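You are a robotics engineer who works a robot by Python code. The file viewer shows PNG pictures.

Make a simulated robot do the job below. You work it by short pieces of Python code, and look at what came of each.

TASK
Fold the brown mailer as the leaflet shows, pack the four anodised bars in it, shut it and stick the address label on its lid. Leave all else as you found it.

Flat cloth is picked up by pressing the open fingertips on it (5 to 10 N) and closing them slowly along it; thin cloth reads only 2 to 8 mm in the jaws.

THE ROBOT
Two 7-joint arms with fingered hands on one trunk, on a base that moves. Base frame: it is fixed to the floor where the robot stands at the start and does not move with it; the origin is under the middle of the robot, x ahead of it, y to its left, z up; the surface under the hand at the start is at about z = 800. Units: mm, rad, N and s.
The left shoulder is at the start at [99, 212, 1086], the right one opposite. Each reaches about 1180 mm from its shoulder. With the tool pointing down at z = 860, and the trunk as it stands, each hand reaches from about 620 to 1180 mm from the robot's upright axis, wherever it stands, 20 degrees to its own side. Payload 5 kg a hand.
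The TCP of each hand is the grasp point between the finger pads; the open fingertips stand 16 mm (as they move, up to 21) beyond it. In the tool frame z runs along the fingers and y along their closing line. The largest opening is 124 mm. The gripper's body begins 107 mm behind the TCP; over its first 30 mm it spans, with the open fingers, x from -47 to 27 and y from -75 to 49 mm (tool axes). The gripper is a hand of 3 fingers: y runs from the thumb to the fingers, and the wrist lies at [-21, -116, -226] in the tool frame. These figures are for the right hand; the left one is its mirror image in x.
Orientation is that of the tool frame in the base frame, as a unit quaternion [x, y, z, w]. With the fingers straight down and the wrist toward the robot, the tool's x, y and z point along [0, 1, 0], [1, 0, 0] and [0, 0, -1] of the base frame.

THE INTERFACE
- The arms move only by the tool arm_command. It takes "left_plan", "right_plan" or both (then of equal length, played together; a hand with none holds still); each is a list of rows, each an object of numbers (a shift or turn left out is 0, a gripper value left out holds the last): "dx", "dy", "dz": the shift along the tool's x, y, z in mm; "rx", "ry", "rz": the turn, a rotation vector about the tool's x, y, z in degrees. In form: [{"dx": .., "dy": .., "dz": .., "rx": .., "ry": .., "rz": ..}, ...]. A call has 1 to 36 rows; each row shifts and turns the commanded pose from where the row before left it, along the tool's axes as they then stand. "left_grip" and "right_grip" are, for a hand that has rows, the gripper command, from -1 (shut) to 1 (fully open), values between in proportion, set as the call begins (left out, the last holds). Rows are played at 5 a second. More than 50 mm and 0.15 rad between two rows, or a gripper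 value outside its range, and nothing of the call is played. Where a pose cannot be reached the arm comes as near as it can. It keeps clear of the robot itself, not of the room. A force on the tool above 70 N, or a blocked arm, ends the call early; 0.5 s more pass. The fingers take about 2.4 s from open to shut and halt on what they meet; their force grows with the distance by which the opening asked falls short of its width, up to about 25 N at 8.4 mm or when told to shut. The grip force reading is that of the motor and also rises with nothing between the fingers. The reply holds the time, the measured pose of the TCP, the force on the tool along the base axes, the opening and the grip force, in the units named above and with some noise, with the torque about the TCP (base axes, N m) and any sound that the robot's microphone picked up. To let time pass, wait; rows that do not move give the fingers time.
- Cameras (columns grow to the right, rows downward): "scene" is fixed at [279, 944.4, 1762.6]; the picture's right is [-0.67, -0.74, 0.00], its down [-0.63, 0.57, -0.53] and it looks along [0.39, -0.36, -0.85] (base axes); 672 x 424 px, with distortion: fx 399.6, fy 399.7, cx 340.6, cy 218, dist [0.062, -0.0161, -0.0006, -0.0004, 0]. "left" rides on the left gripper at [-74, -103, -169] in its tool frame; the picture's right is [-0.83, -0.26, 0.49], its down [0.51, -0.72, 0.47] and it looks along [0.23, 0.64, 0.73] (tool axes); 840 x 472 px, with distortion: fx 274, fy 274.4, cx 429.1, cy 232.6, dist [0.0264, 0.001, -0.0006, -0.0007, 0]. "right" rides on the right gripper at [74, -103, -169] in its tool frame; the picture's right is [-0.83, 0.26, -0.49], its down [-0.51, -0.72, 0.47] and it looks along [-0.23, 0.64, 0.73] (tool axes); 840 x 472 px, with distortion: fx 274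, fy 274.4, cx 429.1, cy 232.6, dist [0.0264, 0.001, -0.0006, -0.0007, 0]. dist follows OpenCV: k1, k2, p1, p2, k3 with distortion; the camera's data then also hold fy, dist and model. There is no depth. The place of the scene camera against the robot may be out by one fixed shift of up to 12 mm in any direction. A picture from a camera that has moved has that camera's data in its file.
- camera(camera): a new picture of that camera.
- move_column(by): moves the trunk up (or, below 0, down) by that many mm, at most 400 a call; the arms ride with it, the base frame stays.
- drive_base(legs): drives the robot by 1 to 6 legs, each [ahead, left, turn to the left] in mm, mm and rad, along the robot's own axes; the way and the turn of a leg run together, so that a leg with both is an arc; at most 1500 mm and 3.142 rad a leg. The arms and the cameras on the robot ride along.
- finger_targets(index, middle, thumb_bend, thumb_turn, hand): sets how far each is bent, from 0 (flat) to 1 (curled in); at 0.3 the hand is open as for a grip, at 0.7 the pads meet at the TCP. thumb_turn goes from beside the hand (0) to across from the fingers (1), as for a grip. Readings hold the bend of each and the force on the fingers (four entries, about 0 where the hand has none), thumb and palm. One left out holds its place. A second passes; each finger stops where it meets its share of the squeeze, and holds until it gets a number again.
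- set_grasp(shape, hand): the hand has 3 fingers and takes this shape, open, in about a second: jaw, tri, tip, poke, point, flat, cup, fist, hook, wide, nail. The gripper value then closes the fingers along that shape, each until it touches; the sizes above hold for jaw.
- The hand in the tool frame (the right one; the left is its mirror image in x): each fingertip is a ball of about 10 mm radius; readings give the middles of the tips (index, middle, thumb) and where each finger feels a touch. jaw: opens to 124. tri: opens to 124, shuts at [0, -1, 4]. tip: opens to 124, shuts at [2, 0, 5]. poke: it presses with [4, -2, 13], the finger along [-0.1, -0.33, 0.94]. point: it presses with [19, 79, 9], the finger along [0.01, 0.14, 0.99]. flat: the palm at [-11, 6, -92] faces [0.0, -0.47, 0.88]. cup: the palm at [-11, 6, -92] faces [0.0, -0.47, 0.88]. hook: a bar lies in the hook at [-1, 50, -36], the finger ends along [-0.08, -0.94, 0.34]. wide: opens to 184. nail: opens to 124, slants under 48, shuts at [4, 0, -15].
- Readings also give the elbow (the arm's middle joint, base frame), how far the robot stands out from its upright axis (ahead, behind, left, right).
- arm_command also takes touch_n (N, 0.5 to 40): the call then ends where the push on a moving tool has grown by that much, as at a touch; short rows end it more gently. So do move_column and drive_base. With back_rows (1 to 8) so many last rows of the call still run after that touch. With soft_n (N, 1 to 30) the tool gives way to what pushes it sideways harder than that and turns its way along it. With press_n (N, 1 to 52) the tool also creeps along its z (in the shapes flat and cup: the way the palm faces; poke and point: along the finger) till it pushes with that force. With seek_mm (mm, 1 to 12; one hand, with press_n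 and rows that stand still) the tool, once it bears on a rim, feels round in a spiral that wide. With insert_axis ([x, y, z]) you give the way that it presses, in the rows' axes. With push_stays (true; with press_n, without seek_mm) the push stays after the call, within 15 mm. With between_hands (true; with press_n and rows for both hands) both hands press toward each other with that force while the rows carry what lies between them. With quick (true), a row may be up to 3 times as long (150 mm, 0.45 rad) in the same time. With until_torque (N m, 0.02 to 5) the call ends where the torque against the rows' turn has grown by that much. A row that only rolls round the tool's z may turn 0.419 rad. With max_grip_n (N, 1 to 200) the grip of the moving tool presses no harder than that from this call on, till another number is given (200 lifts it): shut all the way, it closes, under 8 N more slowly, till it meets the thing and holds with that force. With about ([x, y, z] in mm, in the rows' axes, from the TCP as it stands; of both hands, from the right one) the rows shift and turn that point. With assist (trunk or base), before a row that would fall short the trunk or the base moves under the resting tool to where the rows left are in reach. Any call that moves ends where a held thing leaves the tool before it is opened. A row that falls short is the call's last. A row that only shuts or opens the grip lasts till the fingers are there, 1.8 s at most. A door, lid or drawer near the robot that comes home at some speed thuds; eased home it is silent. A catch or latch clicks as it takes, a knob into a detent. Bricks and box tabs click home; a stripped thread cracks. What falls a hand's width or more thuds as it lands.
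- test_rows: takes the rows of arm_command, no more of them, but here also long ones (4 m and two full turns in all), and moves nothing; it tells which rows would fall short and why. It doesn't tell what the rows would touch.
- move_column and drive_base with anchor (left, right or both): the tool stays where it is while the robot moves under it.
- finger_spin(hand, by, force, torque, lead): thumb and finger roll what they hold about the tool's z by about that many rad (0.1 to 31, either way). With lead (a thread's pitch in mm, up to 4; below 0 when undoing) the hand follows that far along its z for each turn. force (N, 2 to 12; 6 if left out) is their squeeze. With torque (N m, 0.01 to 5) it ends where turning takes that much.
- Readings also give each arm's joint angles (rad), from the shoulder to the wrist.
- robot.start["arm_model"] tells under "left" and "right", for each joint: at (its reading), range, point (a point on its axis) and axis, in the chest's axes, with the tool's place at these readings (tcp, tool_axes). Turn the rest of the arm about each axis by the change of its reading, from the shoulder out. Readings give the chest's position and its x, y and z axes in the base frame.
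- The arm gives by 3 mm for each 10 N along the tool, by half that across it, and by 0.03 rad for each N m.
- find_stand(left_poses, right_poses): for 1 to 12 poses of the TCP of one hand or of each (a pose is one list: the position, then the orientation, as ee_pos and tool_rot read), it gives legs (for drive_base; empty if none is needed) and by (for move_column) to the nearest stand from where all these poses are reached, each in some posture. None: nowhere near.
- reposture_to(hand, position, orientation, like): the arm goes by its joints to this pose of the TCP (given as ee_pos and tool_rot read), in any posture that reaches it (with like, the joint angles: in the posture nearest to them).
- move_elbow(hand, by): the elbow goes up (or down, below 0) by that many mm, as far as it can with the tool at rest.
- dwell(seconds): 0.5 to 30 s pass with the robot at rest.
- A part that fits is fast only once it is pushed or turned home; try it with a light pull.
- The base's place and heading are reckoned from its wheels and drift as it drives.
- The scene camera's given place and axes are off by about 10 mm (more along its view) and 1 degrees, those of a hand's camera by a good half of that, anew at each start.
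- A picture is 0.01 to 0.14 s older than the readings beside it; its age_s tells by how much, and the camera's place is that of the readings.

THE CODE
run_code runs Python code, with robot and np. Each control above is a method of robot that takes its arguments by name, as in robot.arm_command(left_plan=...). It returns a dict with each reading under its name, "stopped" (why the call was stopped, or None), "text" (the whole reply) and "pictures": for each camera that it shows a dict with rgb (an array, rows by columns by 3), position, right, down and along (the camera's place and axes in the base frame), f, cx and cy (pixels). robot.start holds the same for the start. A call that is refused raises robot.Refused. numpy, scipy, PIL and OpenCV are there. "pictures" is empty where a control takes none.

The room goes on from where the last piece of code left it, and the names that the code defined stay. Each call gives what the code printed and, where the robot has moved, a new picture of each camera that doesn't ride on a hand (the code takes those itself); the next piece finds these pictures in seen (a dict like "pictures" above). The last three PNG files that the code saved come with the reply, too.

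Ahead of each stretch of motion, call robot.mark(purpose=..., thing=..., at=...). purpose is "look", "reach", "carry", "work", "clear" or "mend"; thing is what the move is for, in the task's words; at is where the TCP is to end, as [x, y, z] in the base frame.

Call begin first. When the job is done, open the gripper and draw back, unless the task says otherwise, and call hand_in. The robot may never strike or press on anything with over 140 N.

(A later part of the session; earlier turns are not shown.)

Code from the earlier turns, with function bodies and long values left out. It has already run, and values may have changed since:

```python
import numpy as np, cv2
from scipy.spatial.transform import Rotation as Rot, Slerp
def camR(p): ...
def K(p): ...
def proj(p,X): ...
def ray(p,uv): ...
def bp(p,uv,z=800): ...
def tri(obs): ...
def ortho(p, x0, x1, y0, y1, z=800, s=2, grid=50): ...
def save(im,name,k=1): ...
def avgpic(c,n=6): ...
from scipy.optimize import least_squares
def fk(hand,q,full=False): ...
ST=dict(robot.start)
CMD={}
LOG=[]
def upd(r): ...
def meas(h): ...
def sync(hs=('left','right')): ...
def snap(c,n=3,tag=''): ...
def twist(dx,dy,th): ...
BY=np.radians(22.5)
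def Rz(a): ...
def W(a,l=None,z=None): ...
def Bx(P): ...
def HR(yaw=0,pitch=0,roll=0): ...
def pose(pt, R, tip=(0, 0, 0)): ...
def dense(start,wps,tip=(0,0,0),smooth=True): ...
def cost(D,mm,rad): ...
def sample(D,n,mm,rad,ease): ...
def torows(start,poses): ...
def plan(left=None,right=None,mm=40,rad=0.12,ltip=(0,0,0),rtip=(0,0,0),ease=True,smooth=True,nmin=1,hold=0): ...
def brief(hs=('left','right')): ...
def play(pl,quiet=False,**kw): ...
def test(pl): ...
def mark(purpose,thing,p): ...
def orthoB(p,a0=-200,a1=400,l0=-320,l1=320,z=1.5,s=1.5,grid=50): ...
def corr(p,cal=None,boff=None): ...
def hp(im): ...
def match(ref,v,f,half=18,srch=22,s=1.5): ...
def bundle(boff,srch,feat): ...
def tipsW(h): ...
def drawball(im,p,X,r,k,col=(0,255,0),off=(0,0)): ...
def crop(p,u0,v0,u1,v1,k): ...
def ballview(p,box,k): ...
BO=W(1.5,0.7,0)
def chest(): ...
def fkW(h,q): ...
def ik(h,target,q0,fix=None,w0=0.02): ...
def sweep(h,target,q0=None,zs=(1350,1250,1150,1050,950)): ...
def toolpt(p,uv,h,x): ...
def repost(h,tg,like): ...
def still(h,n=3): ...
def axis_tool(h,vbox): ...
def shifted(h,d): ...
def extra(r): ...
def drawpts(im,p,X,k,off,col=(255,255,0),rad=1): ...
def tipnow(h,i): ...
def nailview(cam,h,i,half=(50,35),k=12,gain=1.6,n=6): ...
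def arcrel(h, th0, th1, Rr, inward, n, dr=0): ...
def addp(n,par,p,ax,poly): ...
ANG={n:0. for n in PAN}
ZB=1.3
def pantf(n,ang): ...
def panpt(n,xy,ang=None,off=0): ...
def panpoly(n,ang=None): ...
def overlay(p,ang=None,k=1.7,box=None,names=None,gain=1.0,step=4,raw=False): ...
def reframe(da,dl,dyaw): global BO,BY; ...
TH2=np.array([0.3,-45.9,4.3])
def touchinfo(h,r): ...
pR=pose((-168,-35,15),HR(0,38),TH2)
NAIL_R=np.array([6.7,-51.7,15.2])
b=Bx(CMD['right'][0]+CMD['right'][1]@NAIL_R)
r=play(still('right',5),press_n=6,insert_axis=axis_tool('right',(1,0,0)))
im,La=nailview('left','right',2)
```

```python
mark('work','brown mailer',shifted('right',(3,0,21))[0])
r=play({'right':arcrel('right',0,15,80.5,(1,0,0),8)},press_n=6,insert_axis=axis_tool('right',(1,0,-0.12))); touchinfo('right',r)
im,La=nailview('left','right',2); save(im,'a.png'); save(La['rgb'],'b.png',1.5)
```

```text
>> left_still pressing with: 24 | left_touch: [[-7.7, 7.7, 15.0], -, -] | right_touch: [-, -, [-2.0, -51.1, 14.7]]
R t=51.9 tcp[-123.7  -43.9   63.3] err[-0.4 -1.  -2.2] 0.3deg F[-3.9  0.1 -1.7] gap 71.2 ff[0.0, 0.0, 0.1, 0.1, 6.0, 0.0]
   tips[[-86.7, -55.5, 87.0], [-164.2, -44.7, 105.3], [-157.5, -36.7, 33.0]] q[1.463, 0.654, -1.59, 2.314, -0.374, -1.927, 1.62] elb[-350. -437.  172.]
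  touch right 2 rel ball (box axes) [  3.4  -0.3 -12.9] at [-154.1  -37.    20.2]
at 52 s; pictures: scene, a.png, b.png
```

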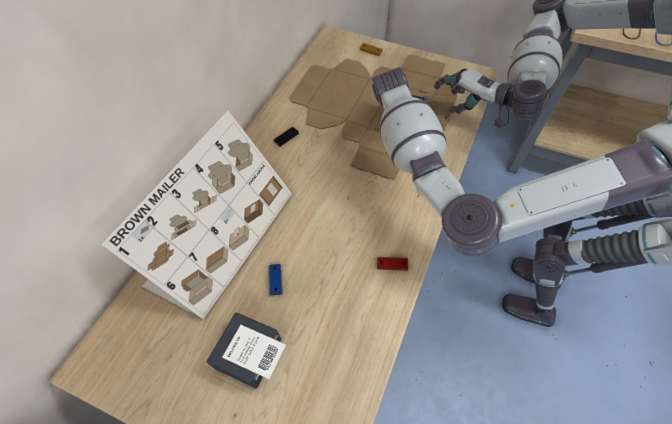

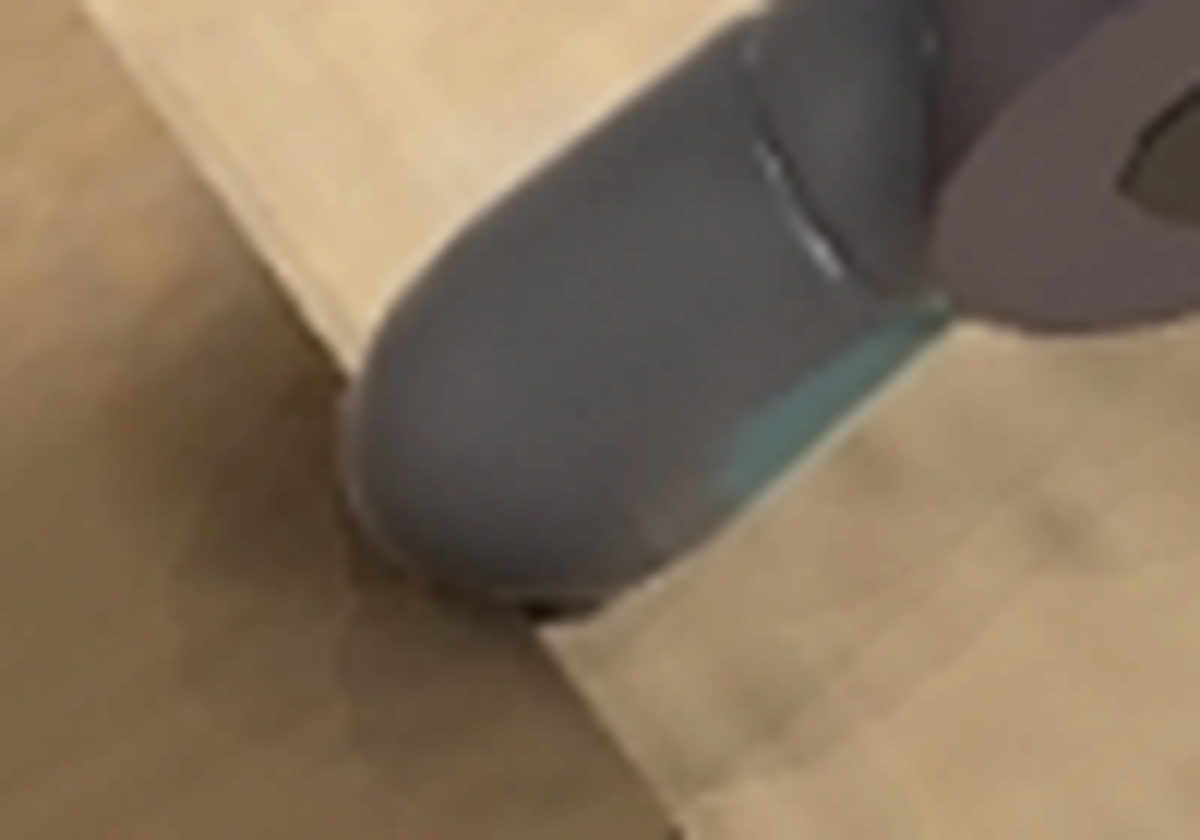

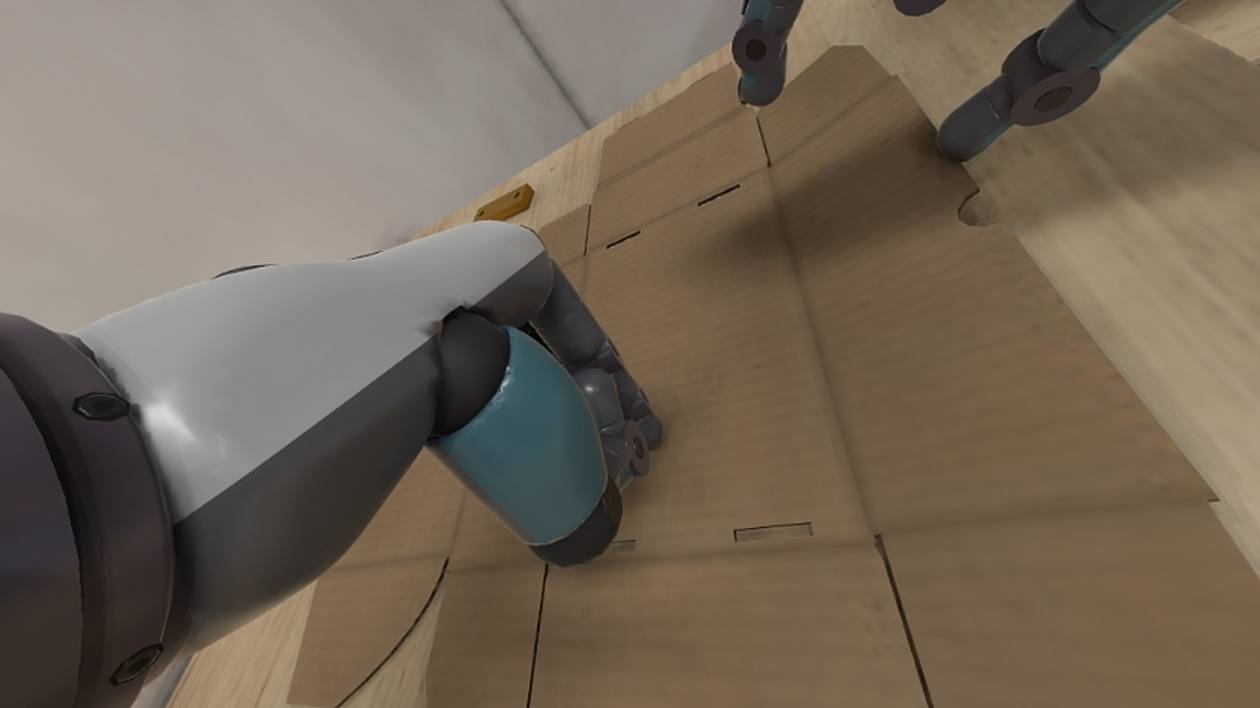

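```python
def arcrot(h,th0,th1,Rr,inward,n,tip,dpitch=0,dr=0):
    inward=np.array(inward,float); out=[]; p0,R0_=CMD[h]; c0=p0+R0_@tip
    ax=Rz(BY)@np.cross([0,0,1.],inward)
    f=lambda th,r: -inward*r*np.cos(np.radians(th))+np.array([0,0,r*np.sin(np.radians(th))])
    for t in np.linspace(0,1,n+1)[1:]:
        c=c0+Rz(BY)@(f(th0+(th1-th0)*t,Rr+dr*t)-f(th0,Rr))
        R=Rot.from_rotvec(ax*np.radians(dpitch*t)).as_matrix()@R0_
        out.append((c-R@tip,R))
    return out
NOTCH_R=np.array([1.5,-51.5,14.5])
def dirn(th,inward): return np.array(inward,float)*np.cos(np.radians(th))+np.array([0,0,-np.sin(np.radians(th))])
mark('work','brown mailer',W(-80,-45,95))
r=play({'right':arcrot('right',15,37,80.5,(1,0,0),8,NOTCH_R,10)},press_n=5,insert_axis=axis_tool('right',dirn(24,(1,0,0)))); touchinfo('right',r)
if ST['right_finger forces'][4]>2:
    r=play({'right':arcrot('right',37,60,80.5,(1,0,0),8,NOTCH_R,14)},press_n=5,insert_axis=axis_tool('right',dirn(46,(1,0,0)))); touchinfo('right',r)
La=snap('left'); Ra=snap('right'); ANG['front']=60
save(overlay(La),'a.png'); save(overlay(Ra),'b.png')
```

```text
>> left_still pressing with: 24 | left_touch: [[-7.5, 8.3, 14.7], -, -] | right_touch: [-, -, [-2.4, -50.4, 15.0]]
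R t=54.0 tcp[-102.7  -44.5   86.6] err[ 0.5 -0.6  1.5] 0.4deg F[-4.3 -1.7 -0.6] gap 71.2 ff[0.1, 0.0, 0.1, 0.1, 5.7, 0.1]
   tips[[-62.3, -56.2, 103.7], [-135.6, -45.1, 134.8], [-139.4, -36.8, 61.9]] q[1.501, 0.648, -1.44, 2.304, -0.098, -1.916, 1.522] elb[-335. -437.  188.]
  touch right 2 rel ball (box axes) [  0.1  -1.2 -12.6] at [-139.3  -38.    49.3]
  >> left_still pressing with: 24 | left_touch: [[-7.8, 8.9, 15.5], -, -] | right_touch: [-, -, [0.5, -50.4, 14.2]]
R t=56.1 tcp[-70.4 -44.7  98.5] err[ 0.2 -0.2  0.6] 0.2deg F[-3.8 -1.8 -1.1] gap 71.2 ff[0.0, 0.1, 0.0, 0.0, 5.5, 0.0]
   tips[[-27.1, -56.3, 105.4], [-90.7, -45.4, 153.2], [-113.6, -36.5, 83.8]] q[1.543, 0.613, -1.279, 2.192, 0.237, -1.895, 1.388] elb[-321. -424.  205.]
  touch right 2 rel ball (box axes) [ -0.8   0.9 -12.3] at [-114.4  -35.5   71.6]
at 56 s; pictures: scene, a.png, b.png
```

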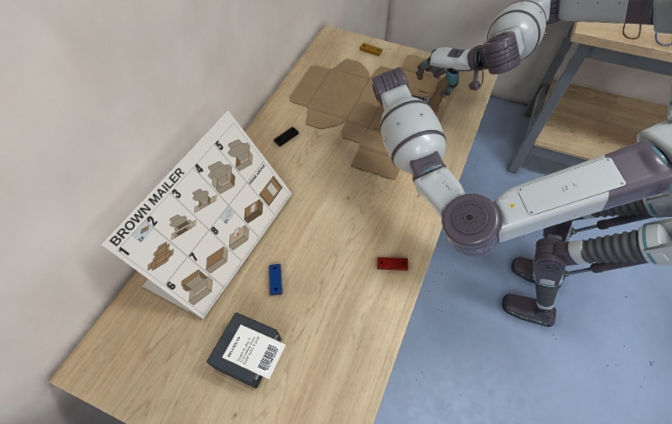

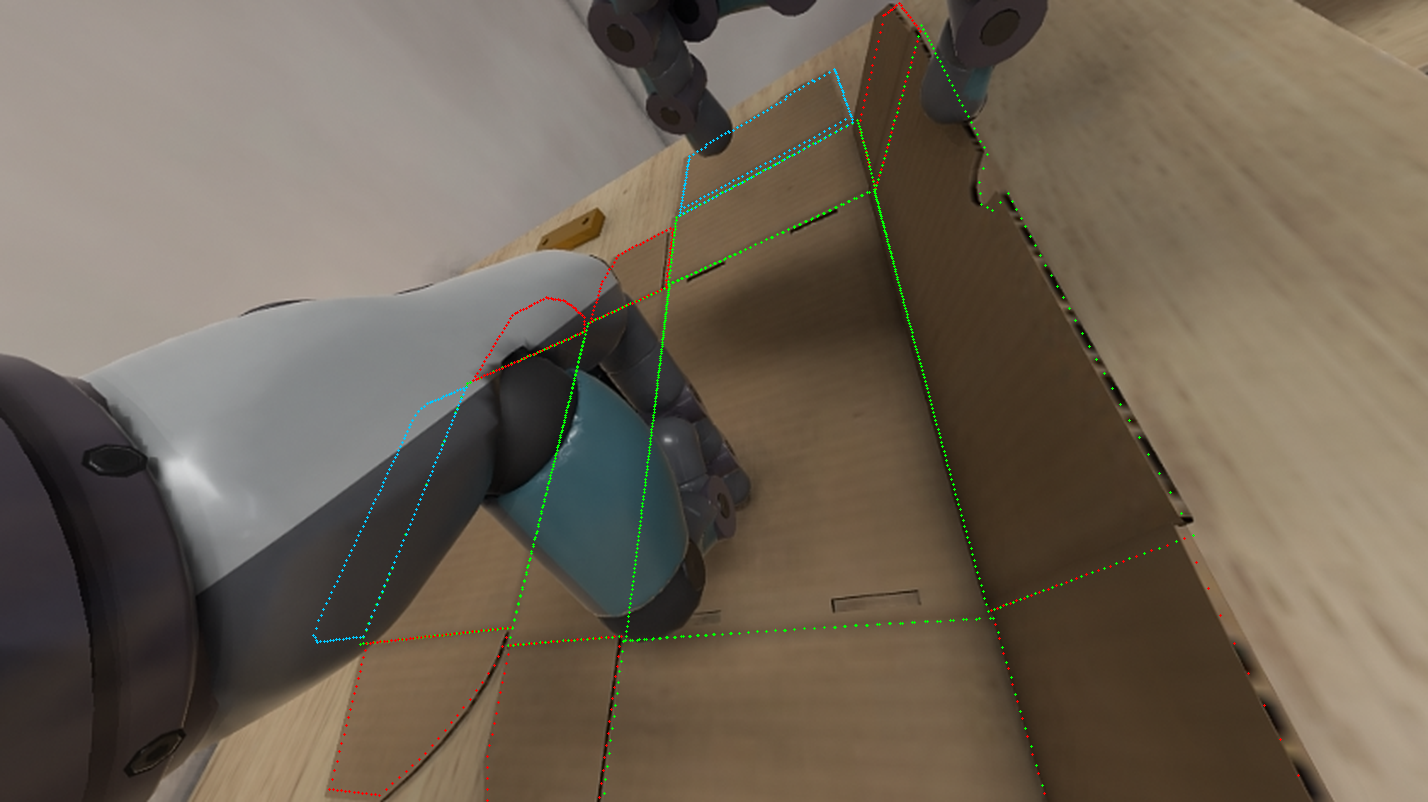

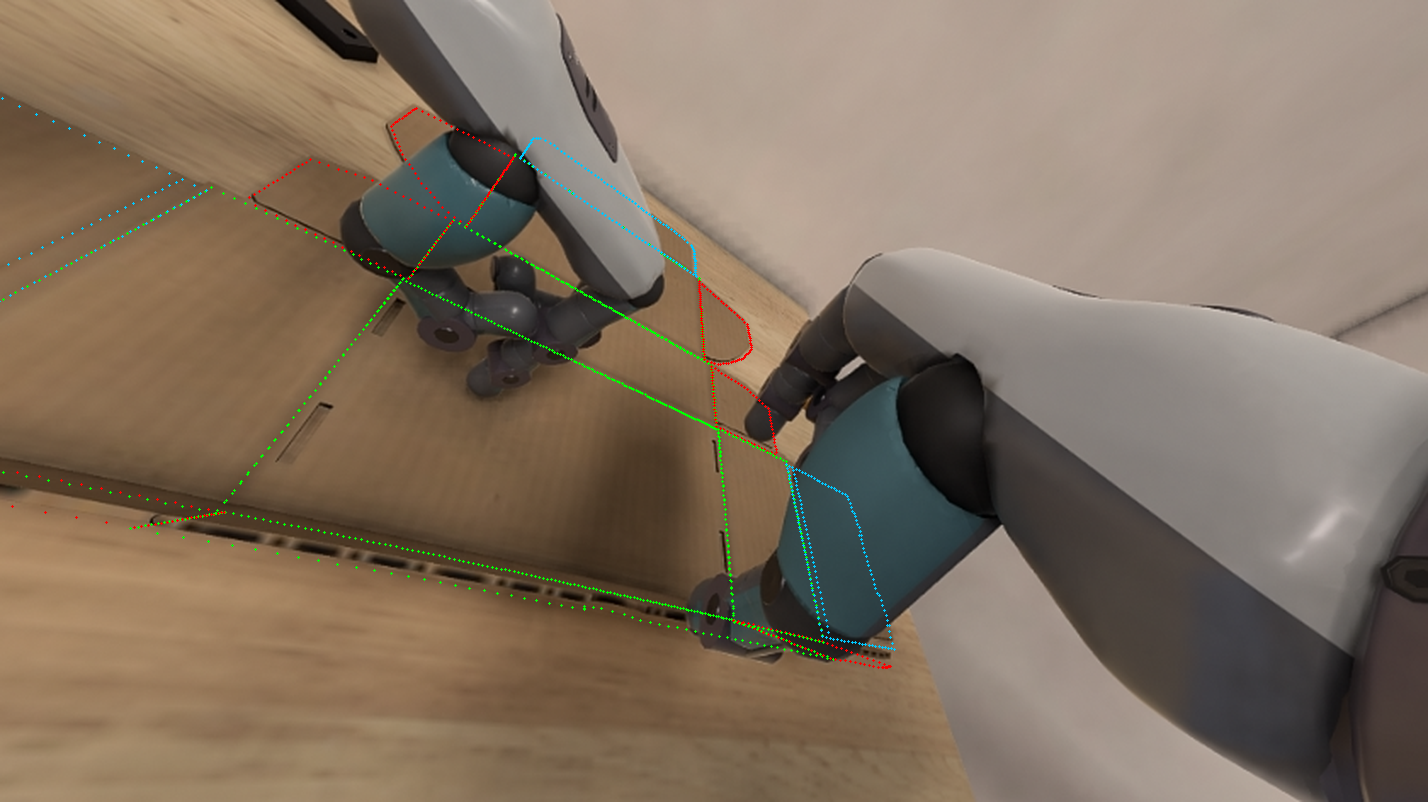

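```python
def hingeinfo(h,tip,hinge,inward,r=None):
    p,R=meas(h); c=Bx(p+R@tip)-np.array(hinge,float); inward=np.array(inward,float)
    th=np.degrees(np.arctan2(c[2],-c@inward)); rad=np.hypot(c[2],c@inward)
    F=np.array(r[h+'_mean force'] if r is not None and h+'_mean force' in r else ST[h+'_contact_force'])@Rz(BY)
    nrm=inward*np.sin(np.radians(th))+np.array([0,0,np.cos(np.radians(th))])
    print(f'  angle {th:.1f} radius {rad:.1f} Fn {-F@nrm:.2f} Fr {-F@dirn(th,inward):.2f}'); return th
mark('work','brown mailer',W(-10,-45,80))
r=play({'right':arcrot('right',61,83,80.5,(1,0,0),7,NOTCH_R,12)},press_n=5,insert_axis=axis_tool('right',dirn(70,(1,0,0)))); hingeinfo('right',NOTCH_R,(-76,0,1.5),(1,0,0))
if ST['right_finger forces'][4]>2:
    ps=arcrot('right',83,105,80.5,(1,0,0),7,NOTCH_R,12)
    r=play({'right':ps+ps[-1:]*3},press_n=5,insert_axis=axis_tool('right',dirn(94,(1,0,0)))); hingeinfo('right',NOTCH_R,(-76,0,1.5),(1,0,0),r)
La=snap('left'); Ra=snap('right'); ANG['front']=105
save(overlay(La),'a.png'); save(overlay(Ra),'b.png')
```

```text
>> left_still pressing with: 24 | left_touch: [[-8.4, 9.5, 14.8], -, -] | right_touch: [-, -, [1.9, -50.3, 15.0]]
R t=58.1 tcp[-37.2 -44.   98.5] err[-0.8  0.7  0.4] 0.4deg F[-3.4  0.6  1. ] gap 71.2 ff[0.1, 0.1, 0.0, 0.0, 5.5, 0.0]
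   tips[[6.6, -55.7, 95.9], [-45.3, -44.9, 156.3], [-81.5, -36.6, 93.0]] q[1.576, 0.559, -1.182, 2.019, 0.466, -1.887, 1.26] elb[-300. -405.  212.]
  angle 82.3 radius 80.3 Fn 3.27 Fr 1.45
  >> left_mean force: [-0.33, 4.81, 24.99] | left_still pressing with: 24 | left_touch: [[-8.2, 9.4, 14.4], -, -] | right_mean force: [-1.22, -0.54, 3.62] | right_touch: [-, -, [2.8, -50.0, 14.2]]
R t=60.3 tcp[ -1.4 -44.1  85.5] err[ 2.6 -0.  -0.2] 0.4deg F[-1.4  0.3  3.8] gap 71.2 ff[0.1, 0.0, 0.0, 0.0, 5.7, 0.0]
   tips[[41.0, -55.8, 74.1], [2.4, -45.0, 143.7], [-47.4, -35.6, 89.5]] q[1.6, 0.492, -1.129, 1.806, 0.628, -1.88, 1.127] elb[-279. -379.  217.]
  angle 106.4 radius 80.2 Fn 2.30 Fr 3.10
at 60 s; pictures: scene, a.png, b.png
```

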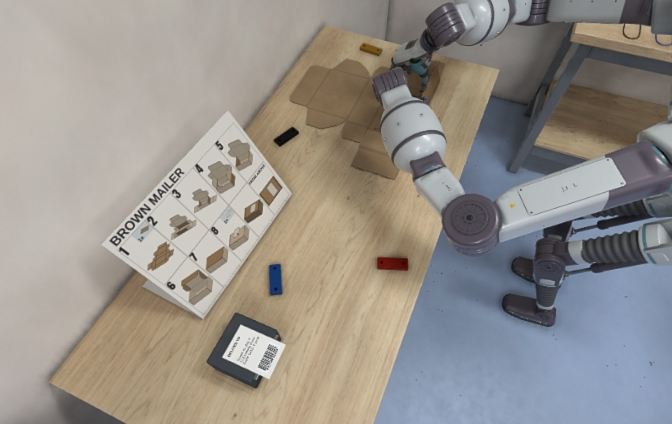

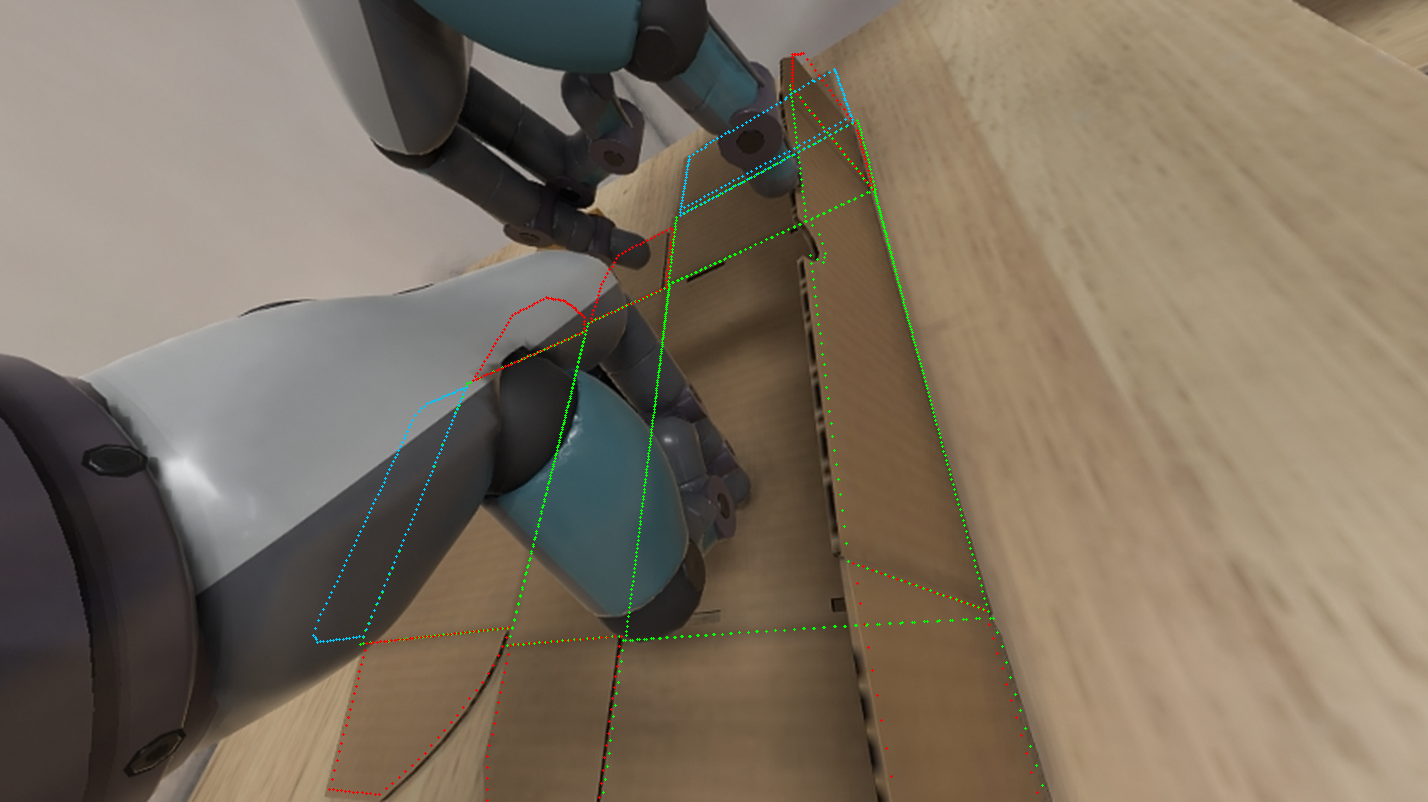

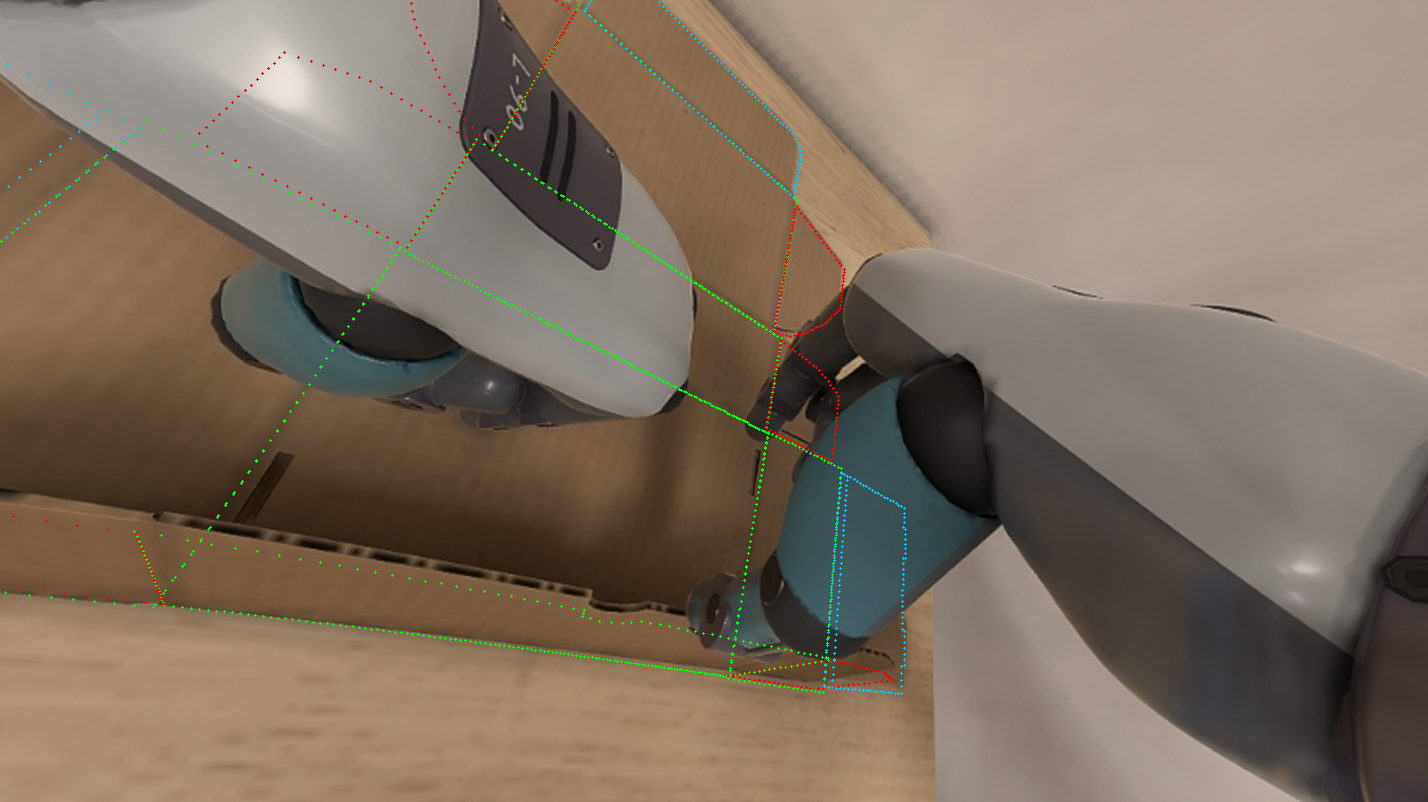

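```python
mark('work','brown mailer',W(-15,-45,90))
ps=arcrot('right',106.4,96,80.5,(1,0,0),4,NOTCH_R,-3)
r=play({'right':ps+ps[-1:]*4}); hingeinfo('right',NOTCH_R,(-76,0,1.5),(1,0,0),r)
La=snap('left'); ANG['front']=97
save(overlay(La),'a.png')
```

```text
>> left_mean force: [0.03, 4.59, 24.98] | left_still pressing with: 24 | left_touch: [[-8.4, 9.6, 15.0], -, -] | right_mean force: [-1.06, 0.61, 4.34] | right_touch: [-, -, [0.1, -47.9, 14.5]]
R t=62.2 tcp[-16.8 -45.8  88.5] err[-0.6 -1.7 -2.5] 0.3deg F[0.4 0.7 4.4] gap 71.2 ff[0.0, 0.0, 0.0, 0.1, 5.0, 0.0]
   tips[[26.1, -57.7, 79.2], [-15.9, -46.6, 146.9], [-62.9, -37.2, 90.2]] q[1.587, 0.511, -1.134, 1.88, 0.59, -1.897, 1.164] elb[-287. -385.  213.]
  angle 95.7 radius 77.8 Fn 1.16 Fr 4.25
at 62 s; pictures: scene, a.png
```

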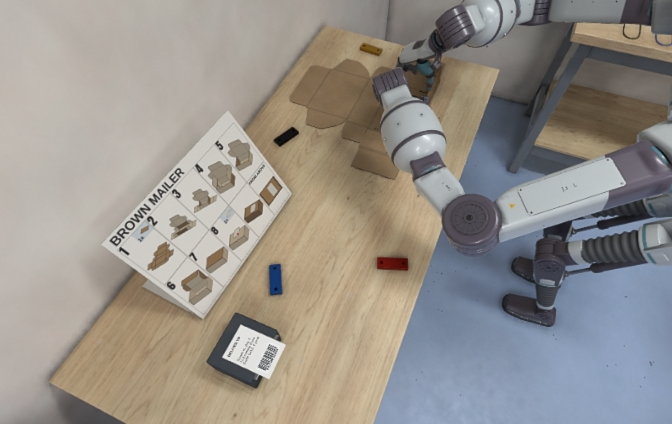

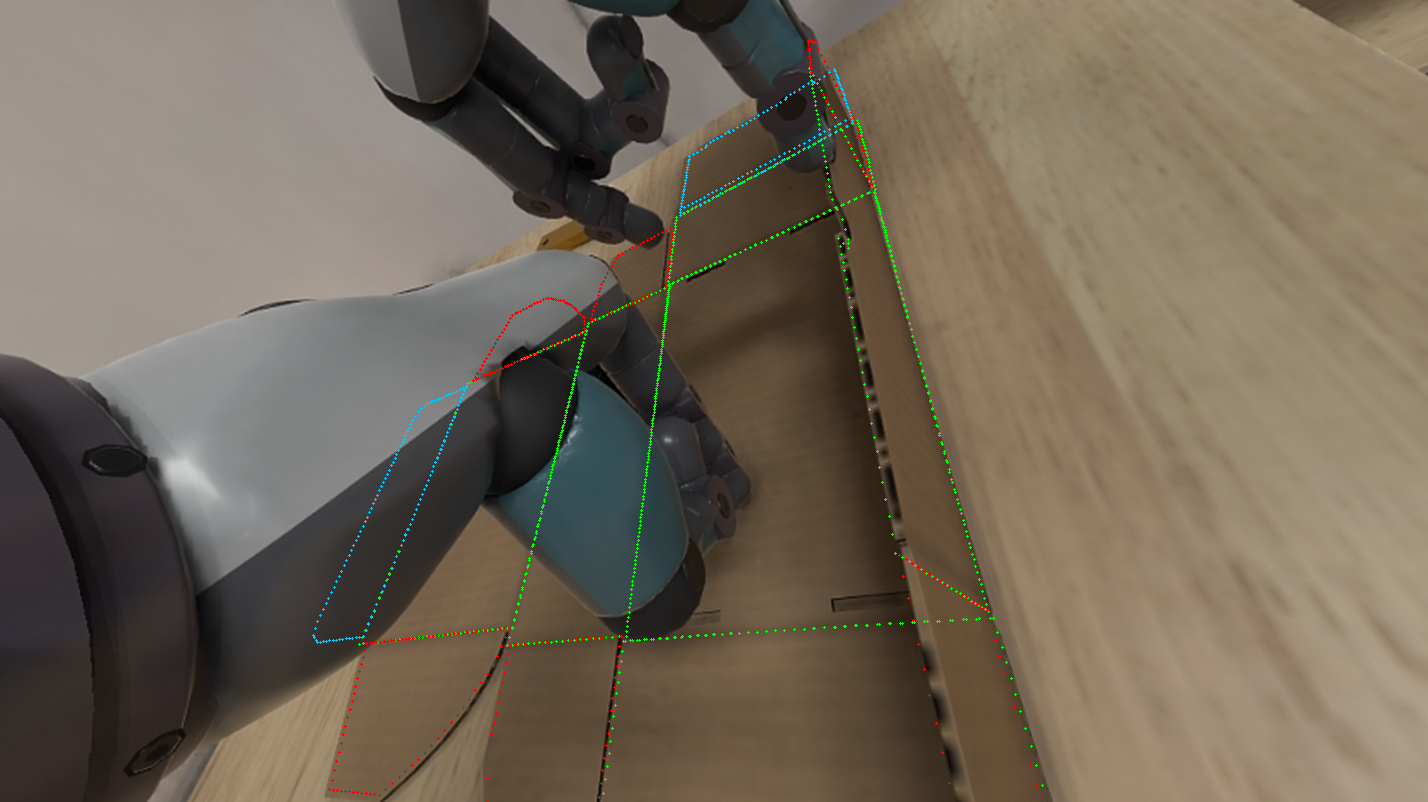

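```python
mark('work','brown mailer',W(10,-45,80))
ps=arcrot('right',96,115.5,80.5,(1,0,0),6,NOTCH_R,7)
r=play({'right':ps+ps[-1:]*3}); hingeinfo('right',NOTCH_R,(-76,0,1.5),(1,0,0),r)
mark('clear','brown mailer',W(-30,-45,110))
ps=arcrot('right',115.5,90,80.5,(1,0,0),6,NOTCH_R,-10,dr=1.5)
e=ps[-1]; ps+=[(e[0]+Rz(BY)@np.array([-3,0,5.]),e[1]),(e[0]+Rz(BY)@np.array([-6,0,16.]),e[1])]
r=play({'right':ps})
La=snap('left'); Ra=snap('right'); ANG['front']=90
save(overlay(La),'a.png'); save(overlay(Ra),'b.png')
```

```text
>> left_mean force: [-0.21, 4.56, 24.67] | left_still pressing with: 24 | left_touch: [[-8.3, 8.8, 14.4], -, -] | right_mean force: [-1.48, 0.61, 4.13] | right_touch: [-, -, [0.5, -49.5, 13.7]]
R t=64.3 tcp[  9.2 -44.1  76.8] err[-1.7  0.  -0.5] 0.5deg F[-1.   1.   4.5] gap 71.2 ff[0.0, 0.0, 0.0, 0.0, 6.1, 0.0]
   tips[[50.5, -56.0, 62.2], [17.3, -45.2, 134.6], [-36.3, -35.3, 84.3]] q[1.604, 0.459, -1.114, 1.716, 0.668, -1.887, 1.077] elb[-274. -364.  216.]
  angle 114.5 radius 79.3 Fn 2.73 Fr 3.30
  >> left_still pressing with: 24 | left_touch: [[-8.0, 9.3, 15.2], -, -]
R t=66.4 tcp[-31.7 -45.2 108. ] err[-0.5 -1.2 -3.7] 0.2deg F[-1.6  0.4 -0.5] gap 71.2 ff[0.0, 0.0, 0.0, 0.0, 0.0, 0.0]
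   tips[[11.6, -57.0, 101.0], [-33.9, -46.1, 166.3], [-76.3, -35.3, 107.0]] q[1.592, 0.531, -1.129, 1.962, 0.565, -1.93, 1.201] elb[-288. -393.  215.]
at 66 s; pictures: scene, a.png, b.png
```

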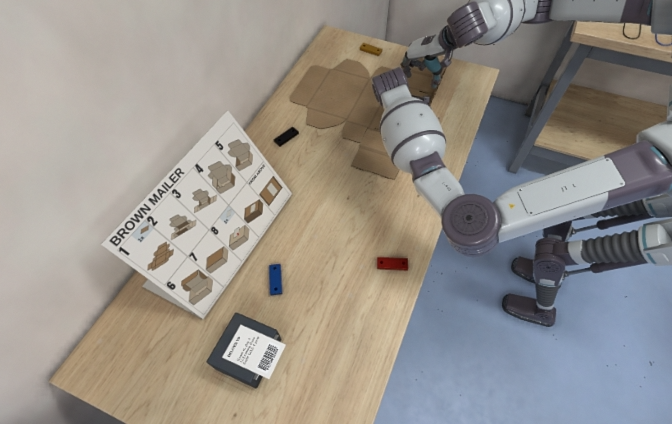

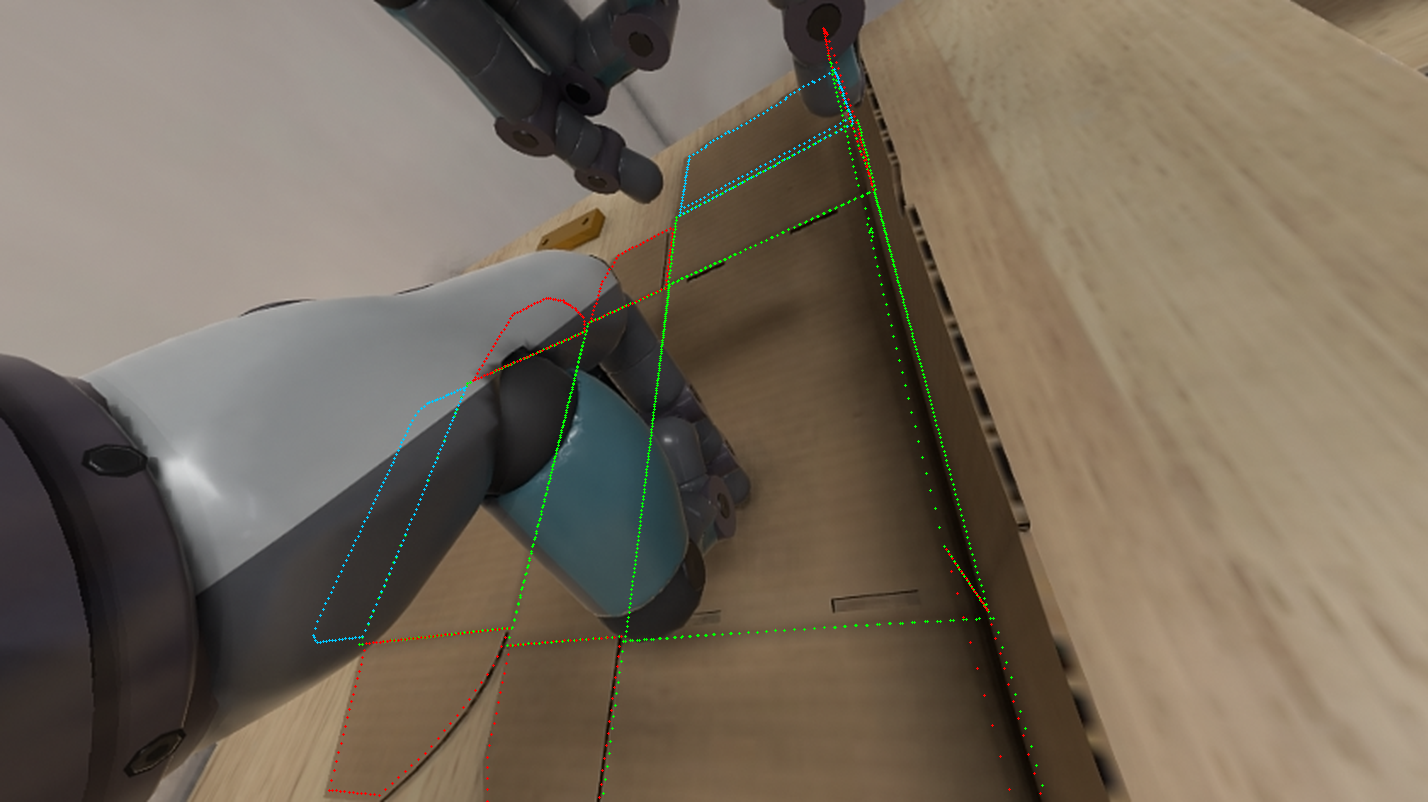

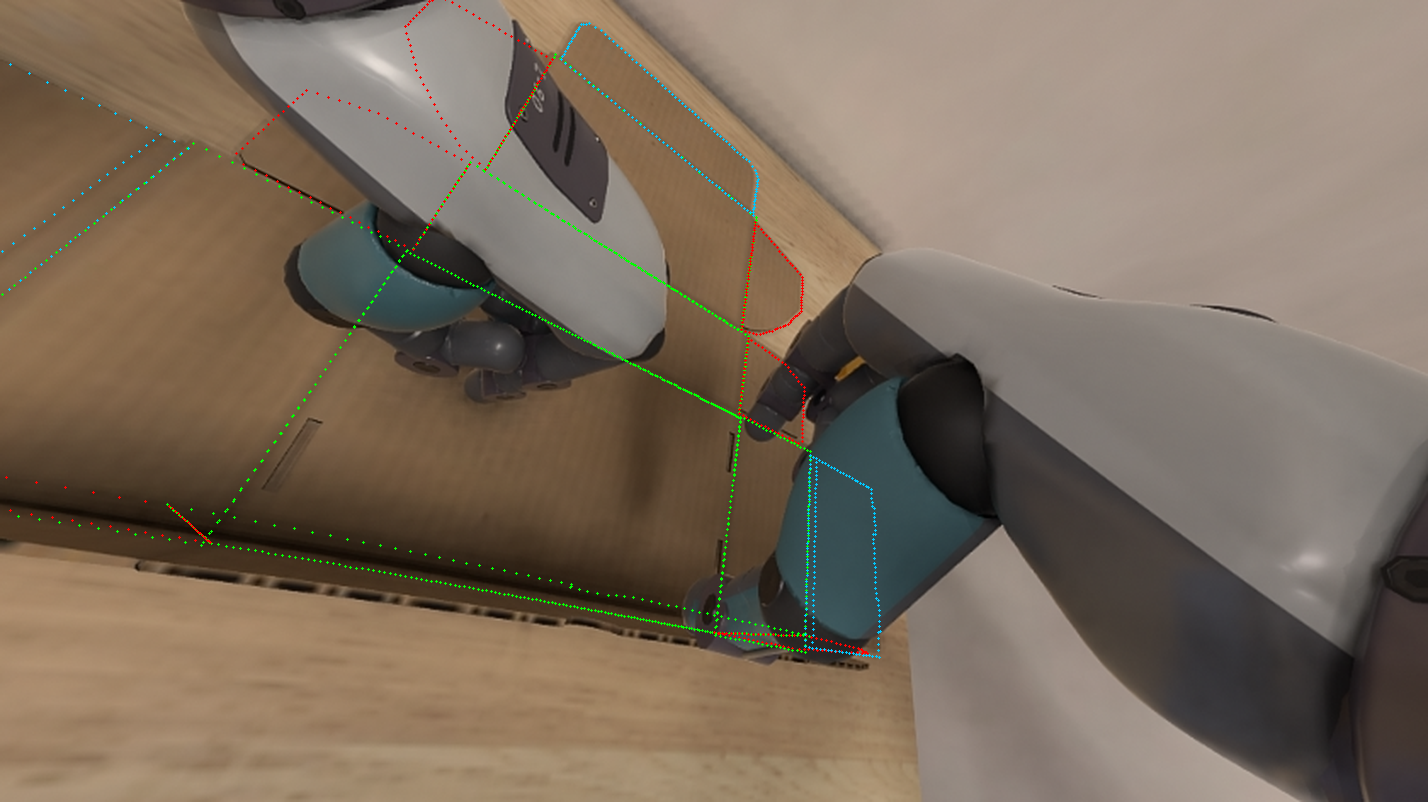

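```python
def fit(obs,names,posefit=False,apply=True,zfit=False):
    # obs: (picture, panel, flat xy, pixel uv in the enlarged picture, k, (u0,v0))
    global BO,BY,ZB
    BO0,BY0,ZB0=BO.copy(),BY,ZB
    def f(x):
        ang=dict(ANG); ang.update(zip(names,x[:len(names)])); d=x[len(names):]
        out=[]
        for o in obs:
            p,n,xy,uv,k=o[:5]; off=o[5] if len(o)>5 else (0,0)
            X=panpt(n,xy,ang)
            if posefit: X=Rz(np.radians(d[2]))@X+np.array([d[0],d[1],0])
            out.append(proj(corr(p),W(X))[0]-(np.array(uv)/k-0.5+np.array(off)))
        return np.r_[np.concatenate(out),(x-x0)*0.01]
    x0=np.r_[[ANG[n] for n in names],np.zeros(3 if posefit else 0)]
    s=least_squares(f,x0,loss='soft_l1')
    print(dict(zip(names+['da','dl','dyaw'],s.x.round(1))),'res',s.fun[:2*len(obs)].round(1).tolist())
    if apply:
        ANG.update(zip(names,s.x[:len(names)]))
        if posefit: reframe(*s.x[-3:])
fit([(La,'front',(-157,116),(1021,525),1.7),(Ra,'front',(-157,116),(141,565),1.7)],['front'])
```

```text
{'front': np.float64(80.3)} res [0.1, 8.6, -10.5, -1.2]
at 66 s; pictures: none, as the robot has not moved
```

```python
def shape(h,s):
    r=upd(robot.set_grasp(shape=s,hand=h)); extra(r); print('  shape',h,s,ST[h+'_fingertips'],ST[h+'_bend']); return r
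def jawtips(g,h='right'):
    gap=62*(g+1); y=gap/2+10.3; s=1 if h=='right' else -1
    return np.array([s*8.5,y,4.5]),np.array([-s*16,y,5]),np.array([0,-y,4.])
def onwall(hinge,inward,th,r,off,along=0):
    # centre of a ball that lies off mm outside the wall at radius r
    inward=np.array(inward,float); t=np.radians(th); up=np.array([0,0,1.])
    return np.array(hinge,float)+r*(-inward*np.cos(t)+up*np.sin(t))-off*(inward*np.sin(t)+up*np.cos(t))
mark('work','brown mailer',W(0,-45,60))
shape('right','jaw')
g=0.0; T=jawtips(g)[2]; Hf=(-76,-45,1.5); A=(1,0,0)
w=[pose((-112,-45,98),HR(-8,5),T),pose(onwall(Hf,A,74,66,13),HR(0,8),T)]
play(plan(right=w,rtip=T,mm=25,rad=0.07,nmin=6),right_grip=g)
w=[pose(onwall(Hf,A,th,66,12.5),HR(0,8-(th-74)*0.1),T) for th in np.linspace(74,129,9)[1:]]
r=play({'right':w+w[-1:]*2})
La=snap('left'); ANG['front']=129; save(overlay(La),'a.png')
```

```text
>> left_still pressing with: 24 | left_touch: [[-7.5, 8.8, 15.5], -, -]
  shape right jaw [[7.7, 70.9, 3.5], [-15.0, 63.4, 4.5], [-0.8, -72.0, 1.5]] [0.3, 0.35, 0.34, 0.98]
  >> left_still pressing with: 24 | left_touch: [[-7.5, 8.5, 15.6], -, -]
R t=69.5 tcp[-67.8 -46.9  68.7] err[-1.5 -1.9 -2.4] 0.4deg F[ 0.3 -0.1  0.2] gap 61.2 ff[0.0, 0.0, 0.0, 0.1, 0.1, 0.1]
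   tips[[-26.8, -39.2, 69.1], [-27.5, -63.2, 69.6], [-108.6, -47.5, 59.3]] q[1.426, 0.73, -1.138, 2.183, 0.405, -1.539, 1.196] elb[-368. -470.  188.]
  >> left_mean force: [-0.61, 4.19, 23.81] | left_still pressing with: 24 | left_touch: [[-8.2, 9.8, 15.0], -, -] | right_mean force: [-4.27, -1.55, -0.08] | right_touch: [-, -, [0.3, -34.8, 8.9]]
R t=72.0 tcp[ -5.3 -45.7  62.5] err[-2.2 -0.7 -4. ] 0.4deg F[-4.4 -0.1  0.2] gap 61.8 ff[0.0, 0.0, 0.0, 0.0, 3.9, 0.0]
   tips[[35.6, -37.7, 58.9], [35.0, -61.7, 59.4], [-46.8, -46.4, 57.2]] q[1.491, 0.663, -1.11, 1.977, 0.548, -1.489, 1.086] elb[-336. -446.  198.]
at 72 s; pictures: scene, a.png
```

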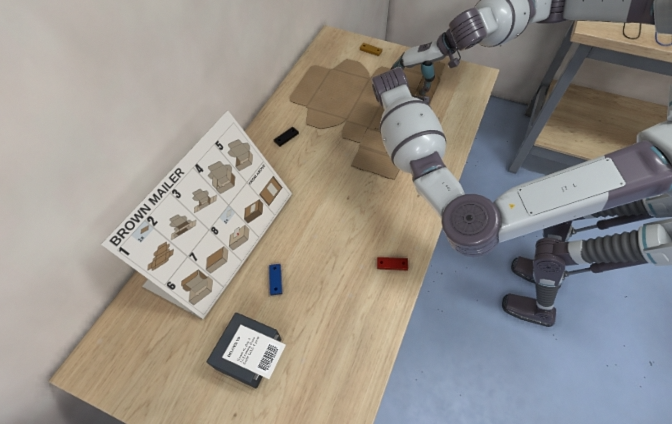

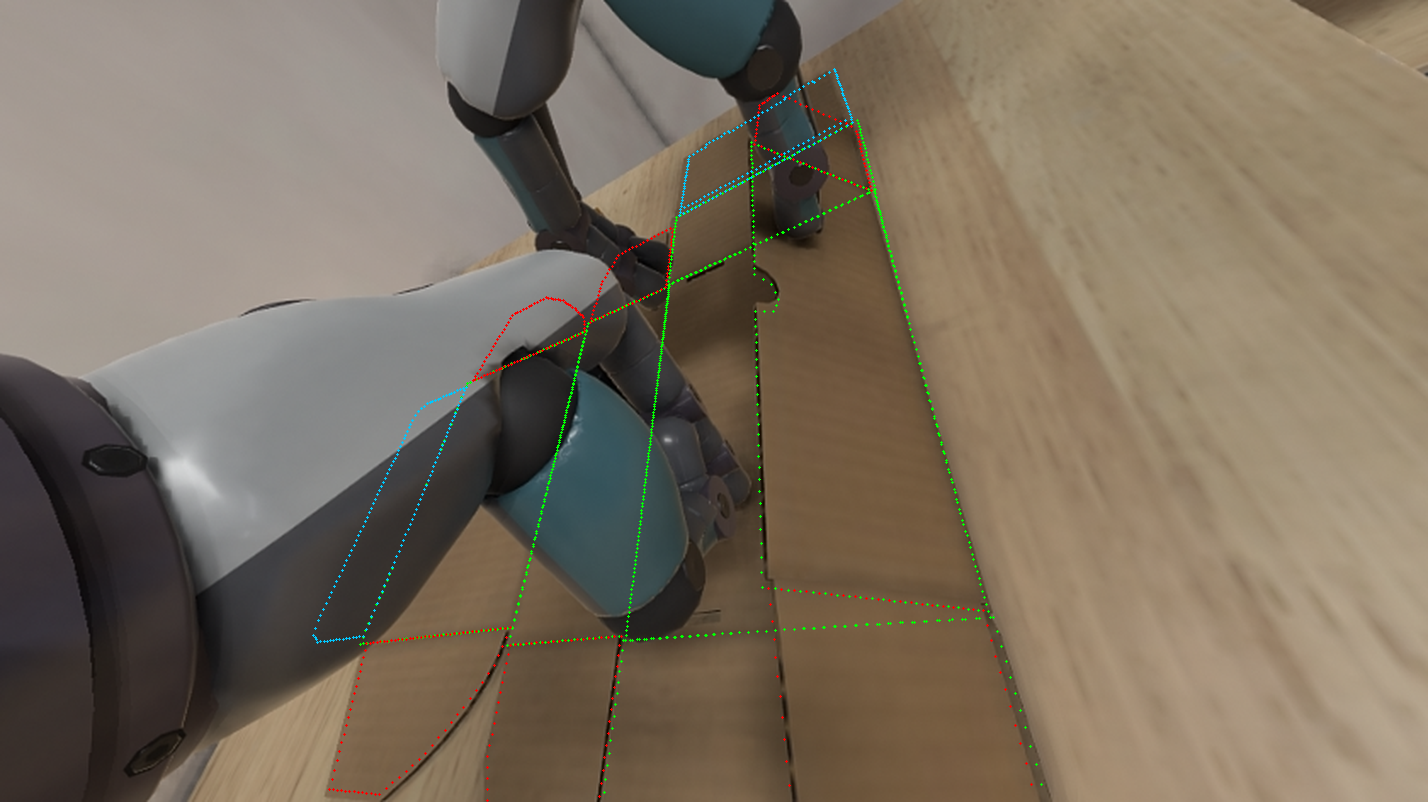

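```python
def cmdest(h):
    p,R=meas(h); F=R.T@np.array(ST[h+'_contact_force'])
    return p-R@(F*np.array([0.15,0.15,0.3])),R
def sync(hs=('left','right'),w=1.0):
    for h in hs:
        p,R=cmdest(h)
        if w<1:
            p=CMD[h][0]+w*(p-CMD[h][0]); R=Rot.from_rotvec(w*0.6*Rot.from_matrix(R@CMD[h][1].T).as_rotvec()).as_matrix()@CMD[h][1]
        CMD[h]=(p,R)
def play(pl,quiet=False,**kw):
    n=len(next(iter(pl.values()))); i=0
    while i<n:
        m=n-i if n-i<=36 else min(36,(n-i+1)//2) if n-i<=72 else 36
        args=dict(kw)
        for h,ps in pl.items(): args[h+'_plan']=torows(CMD[h],ps[i:i+m])
        r=upd(robot.arm_command(**args)); LOG.append(r['text'])
        for h,ps in pl.items(): CMD[h]=ps[i+m-1]
        if not quiet or r['stopped']: extra(r)
        i+=m
        if r['stopped']: break
    if not quiet or r['stopped']: brief(list(pl.keys()))
    if r['stopped'] or 'press_n' in kw or 'soft_n' in kw: sync(list(pl.keys()))
    else:
        for h in pl:
            e=np.linalg.norm(cmdest(h)[0]-CMD[h][0])
            if e>6: print('  !! off by',h,round(e,1))
            sync([h],0.5)
    return r
sync(['right'],0.8)
mark('reach','brown mailer',W(-77,-40,55))
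w=[pose(onwall(Hf,A,112,66,14),HR(0,4),T),pose(onwall(Hf,A,95,62,16),HR(0,4),T),pose((-82,-42,52),HR(0,4))]
play(plan(right=w,rtip=T,mm=14,hold=1))
La=snap('left'); ANG['front']=92; save(overlay(La),'a.png')
```

```text
>> left_still pressing with: 24 | left_touch: [[-7.8, 8.3, 14.1], -, -]
R t=74.1 tcp[-82.2 -42.6  51.2] err[-0.2 -0.6 -0.8] 0.3deg F[-0.5  0.2 -1.6] gap 60.5 ff[0.0, 0.0, 0.0, 0.0, 0.0, 0.0]
   tips[[-41.2, -34.8, 48.9], [-41.9, -58.8, 49.3], [-122.2, -42.7, 45.4]] q[1.421, 0.724, -1.145, 2.178, 0.456, -1.557, 1.203] elb[-368. -470.  182.]
at 74 s; pictures: scene, a.png
```

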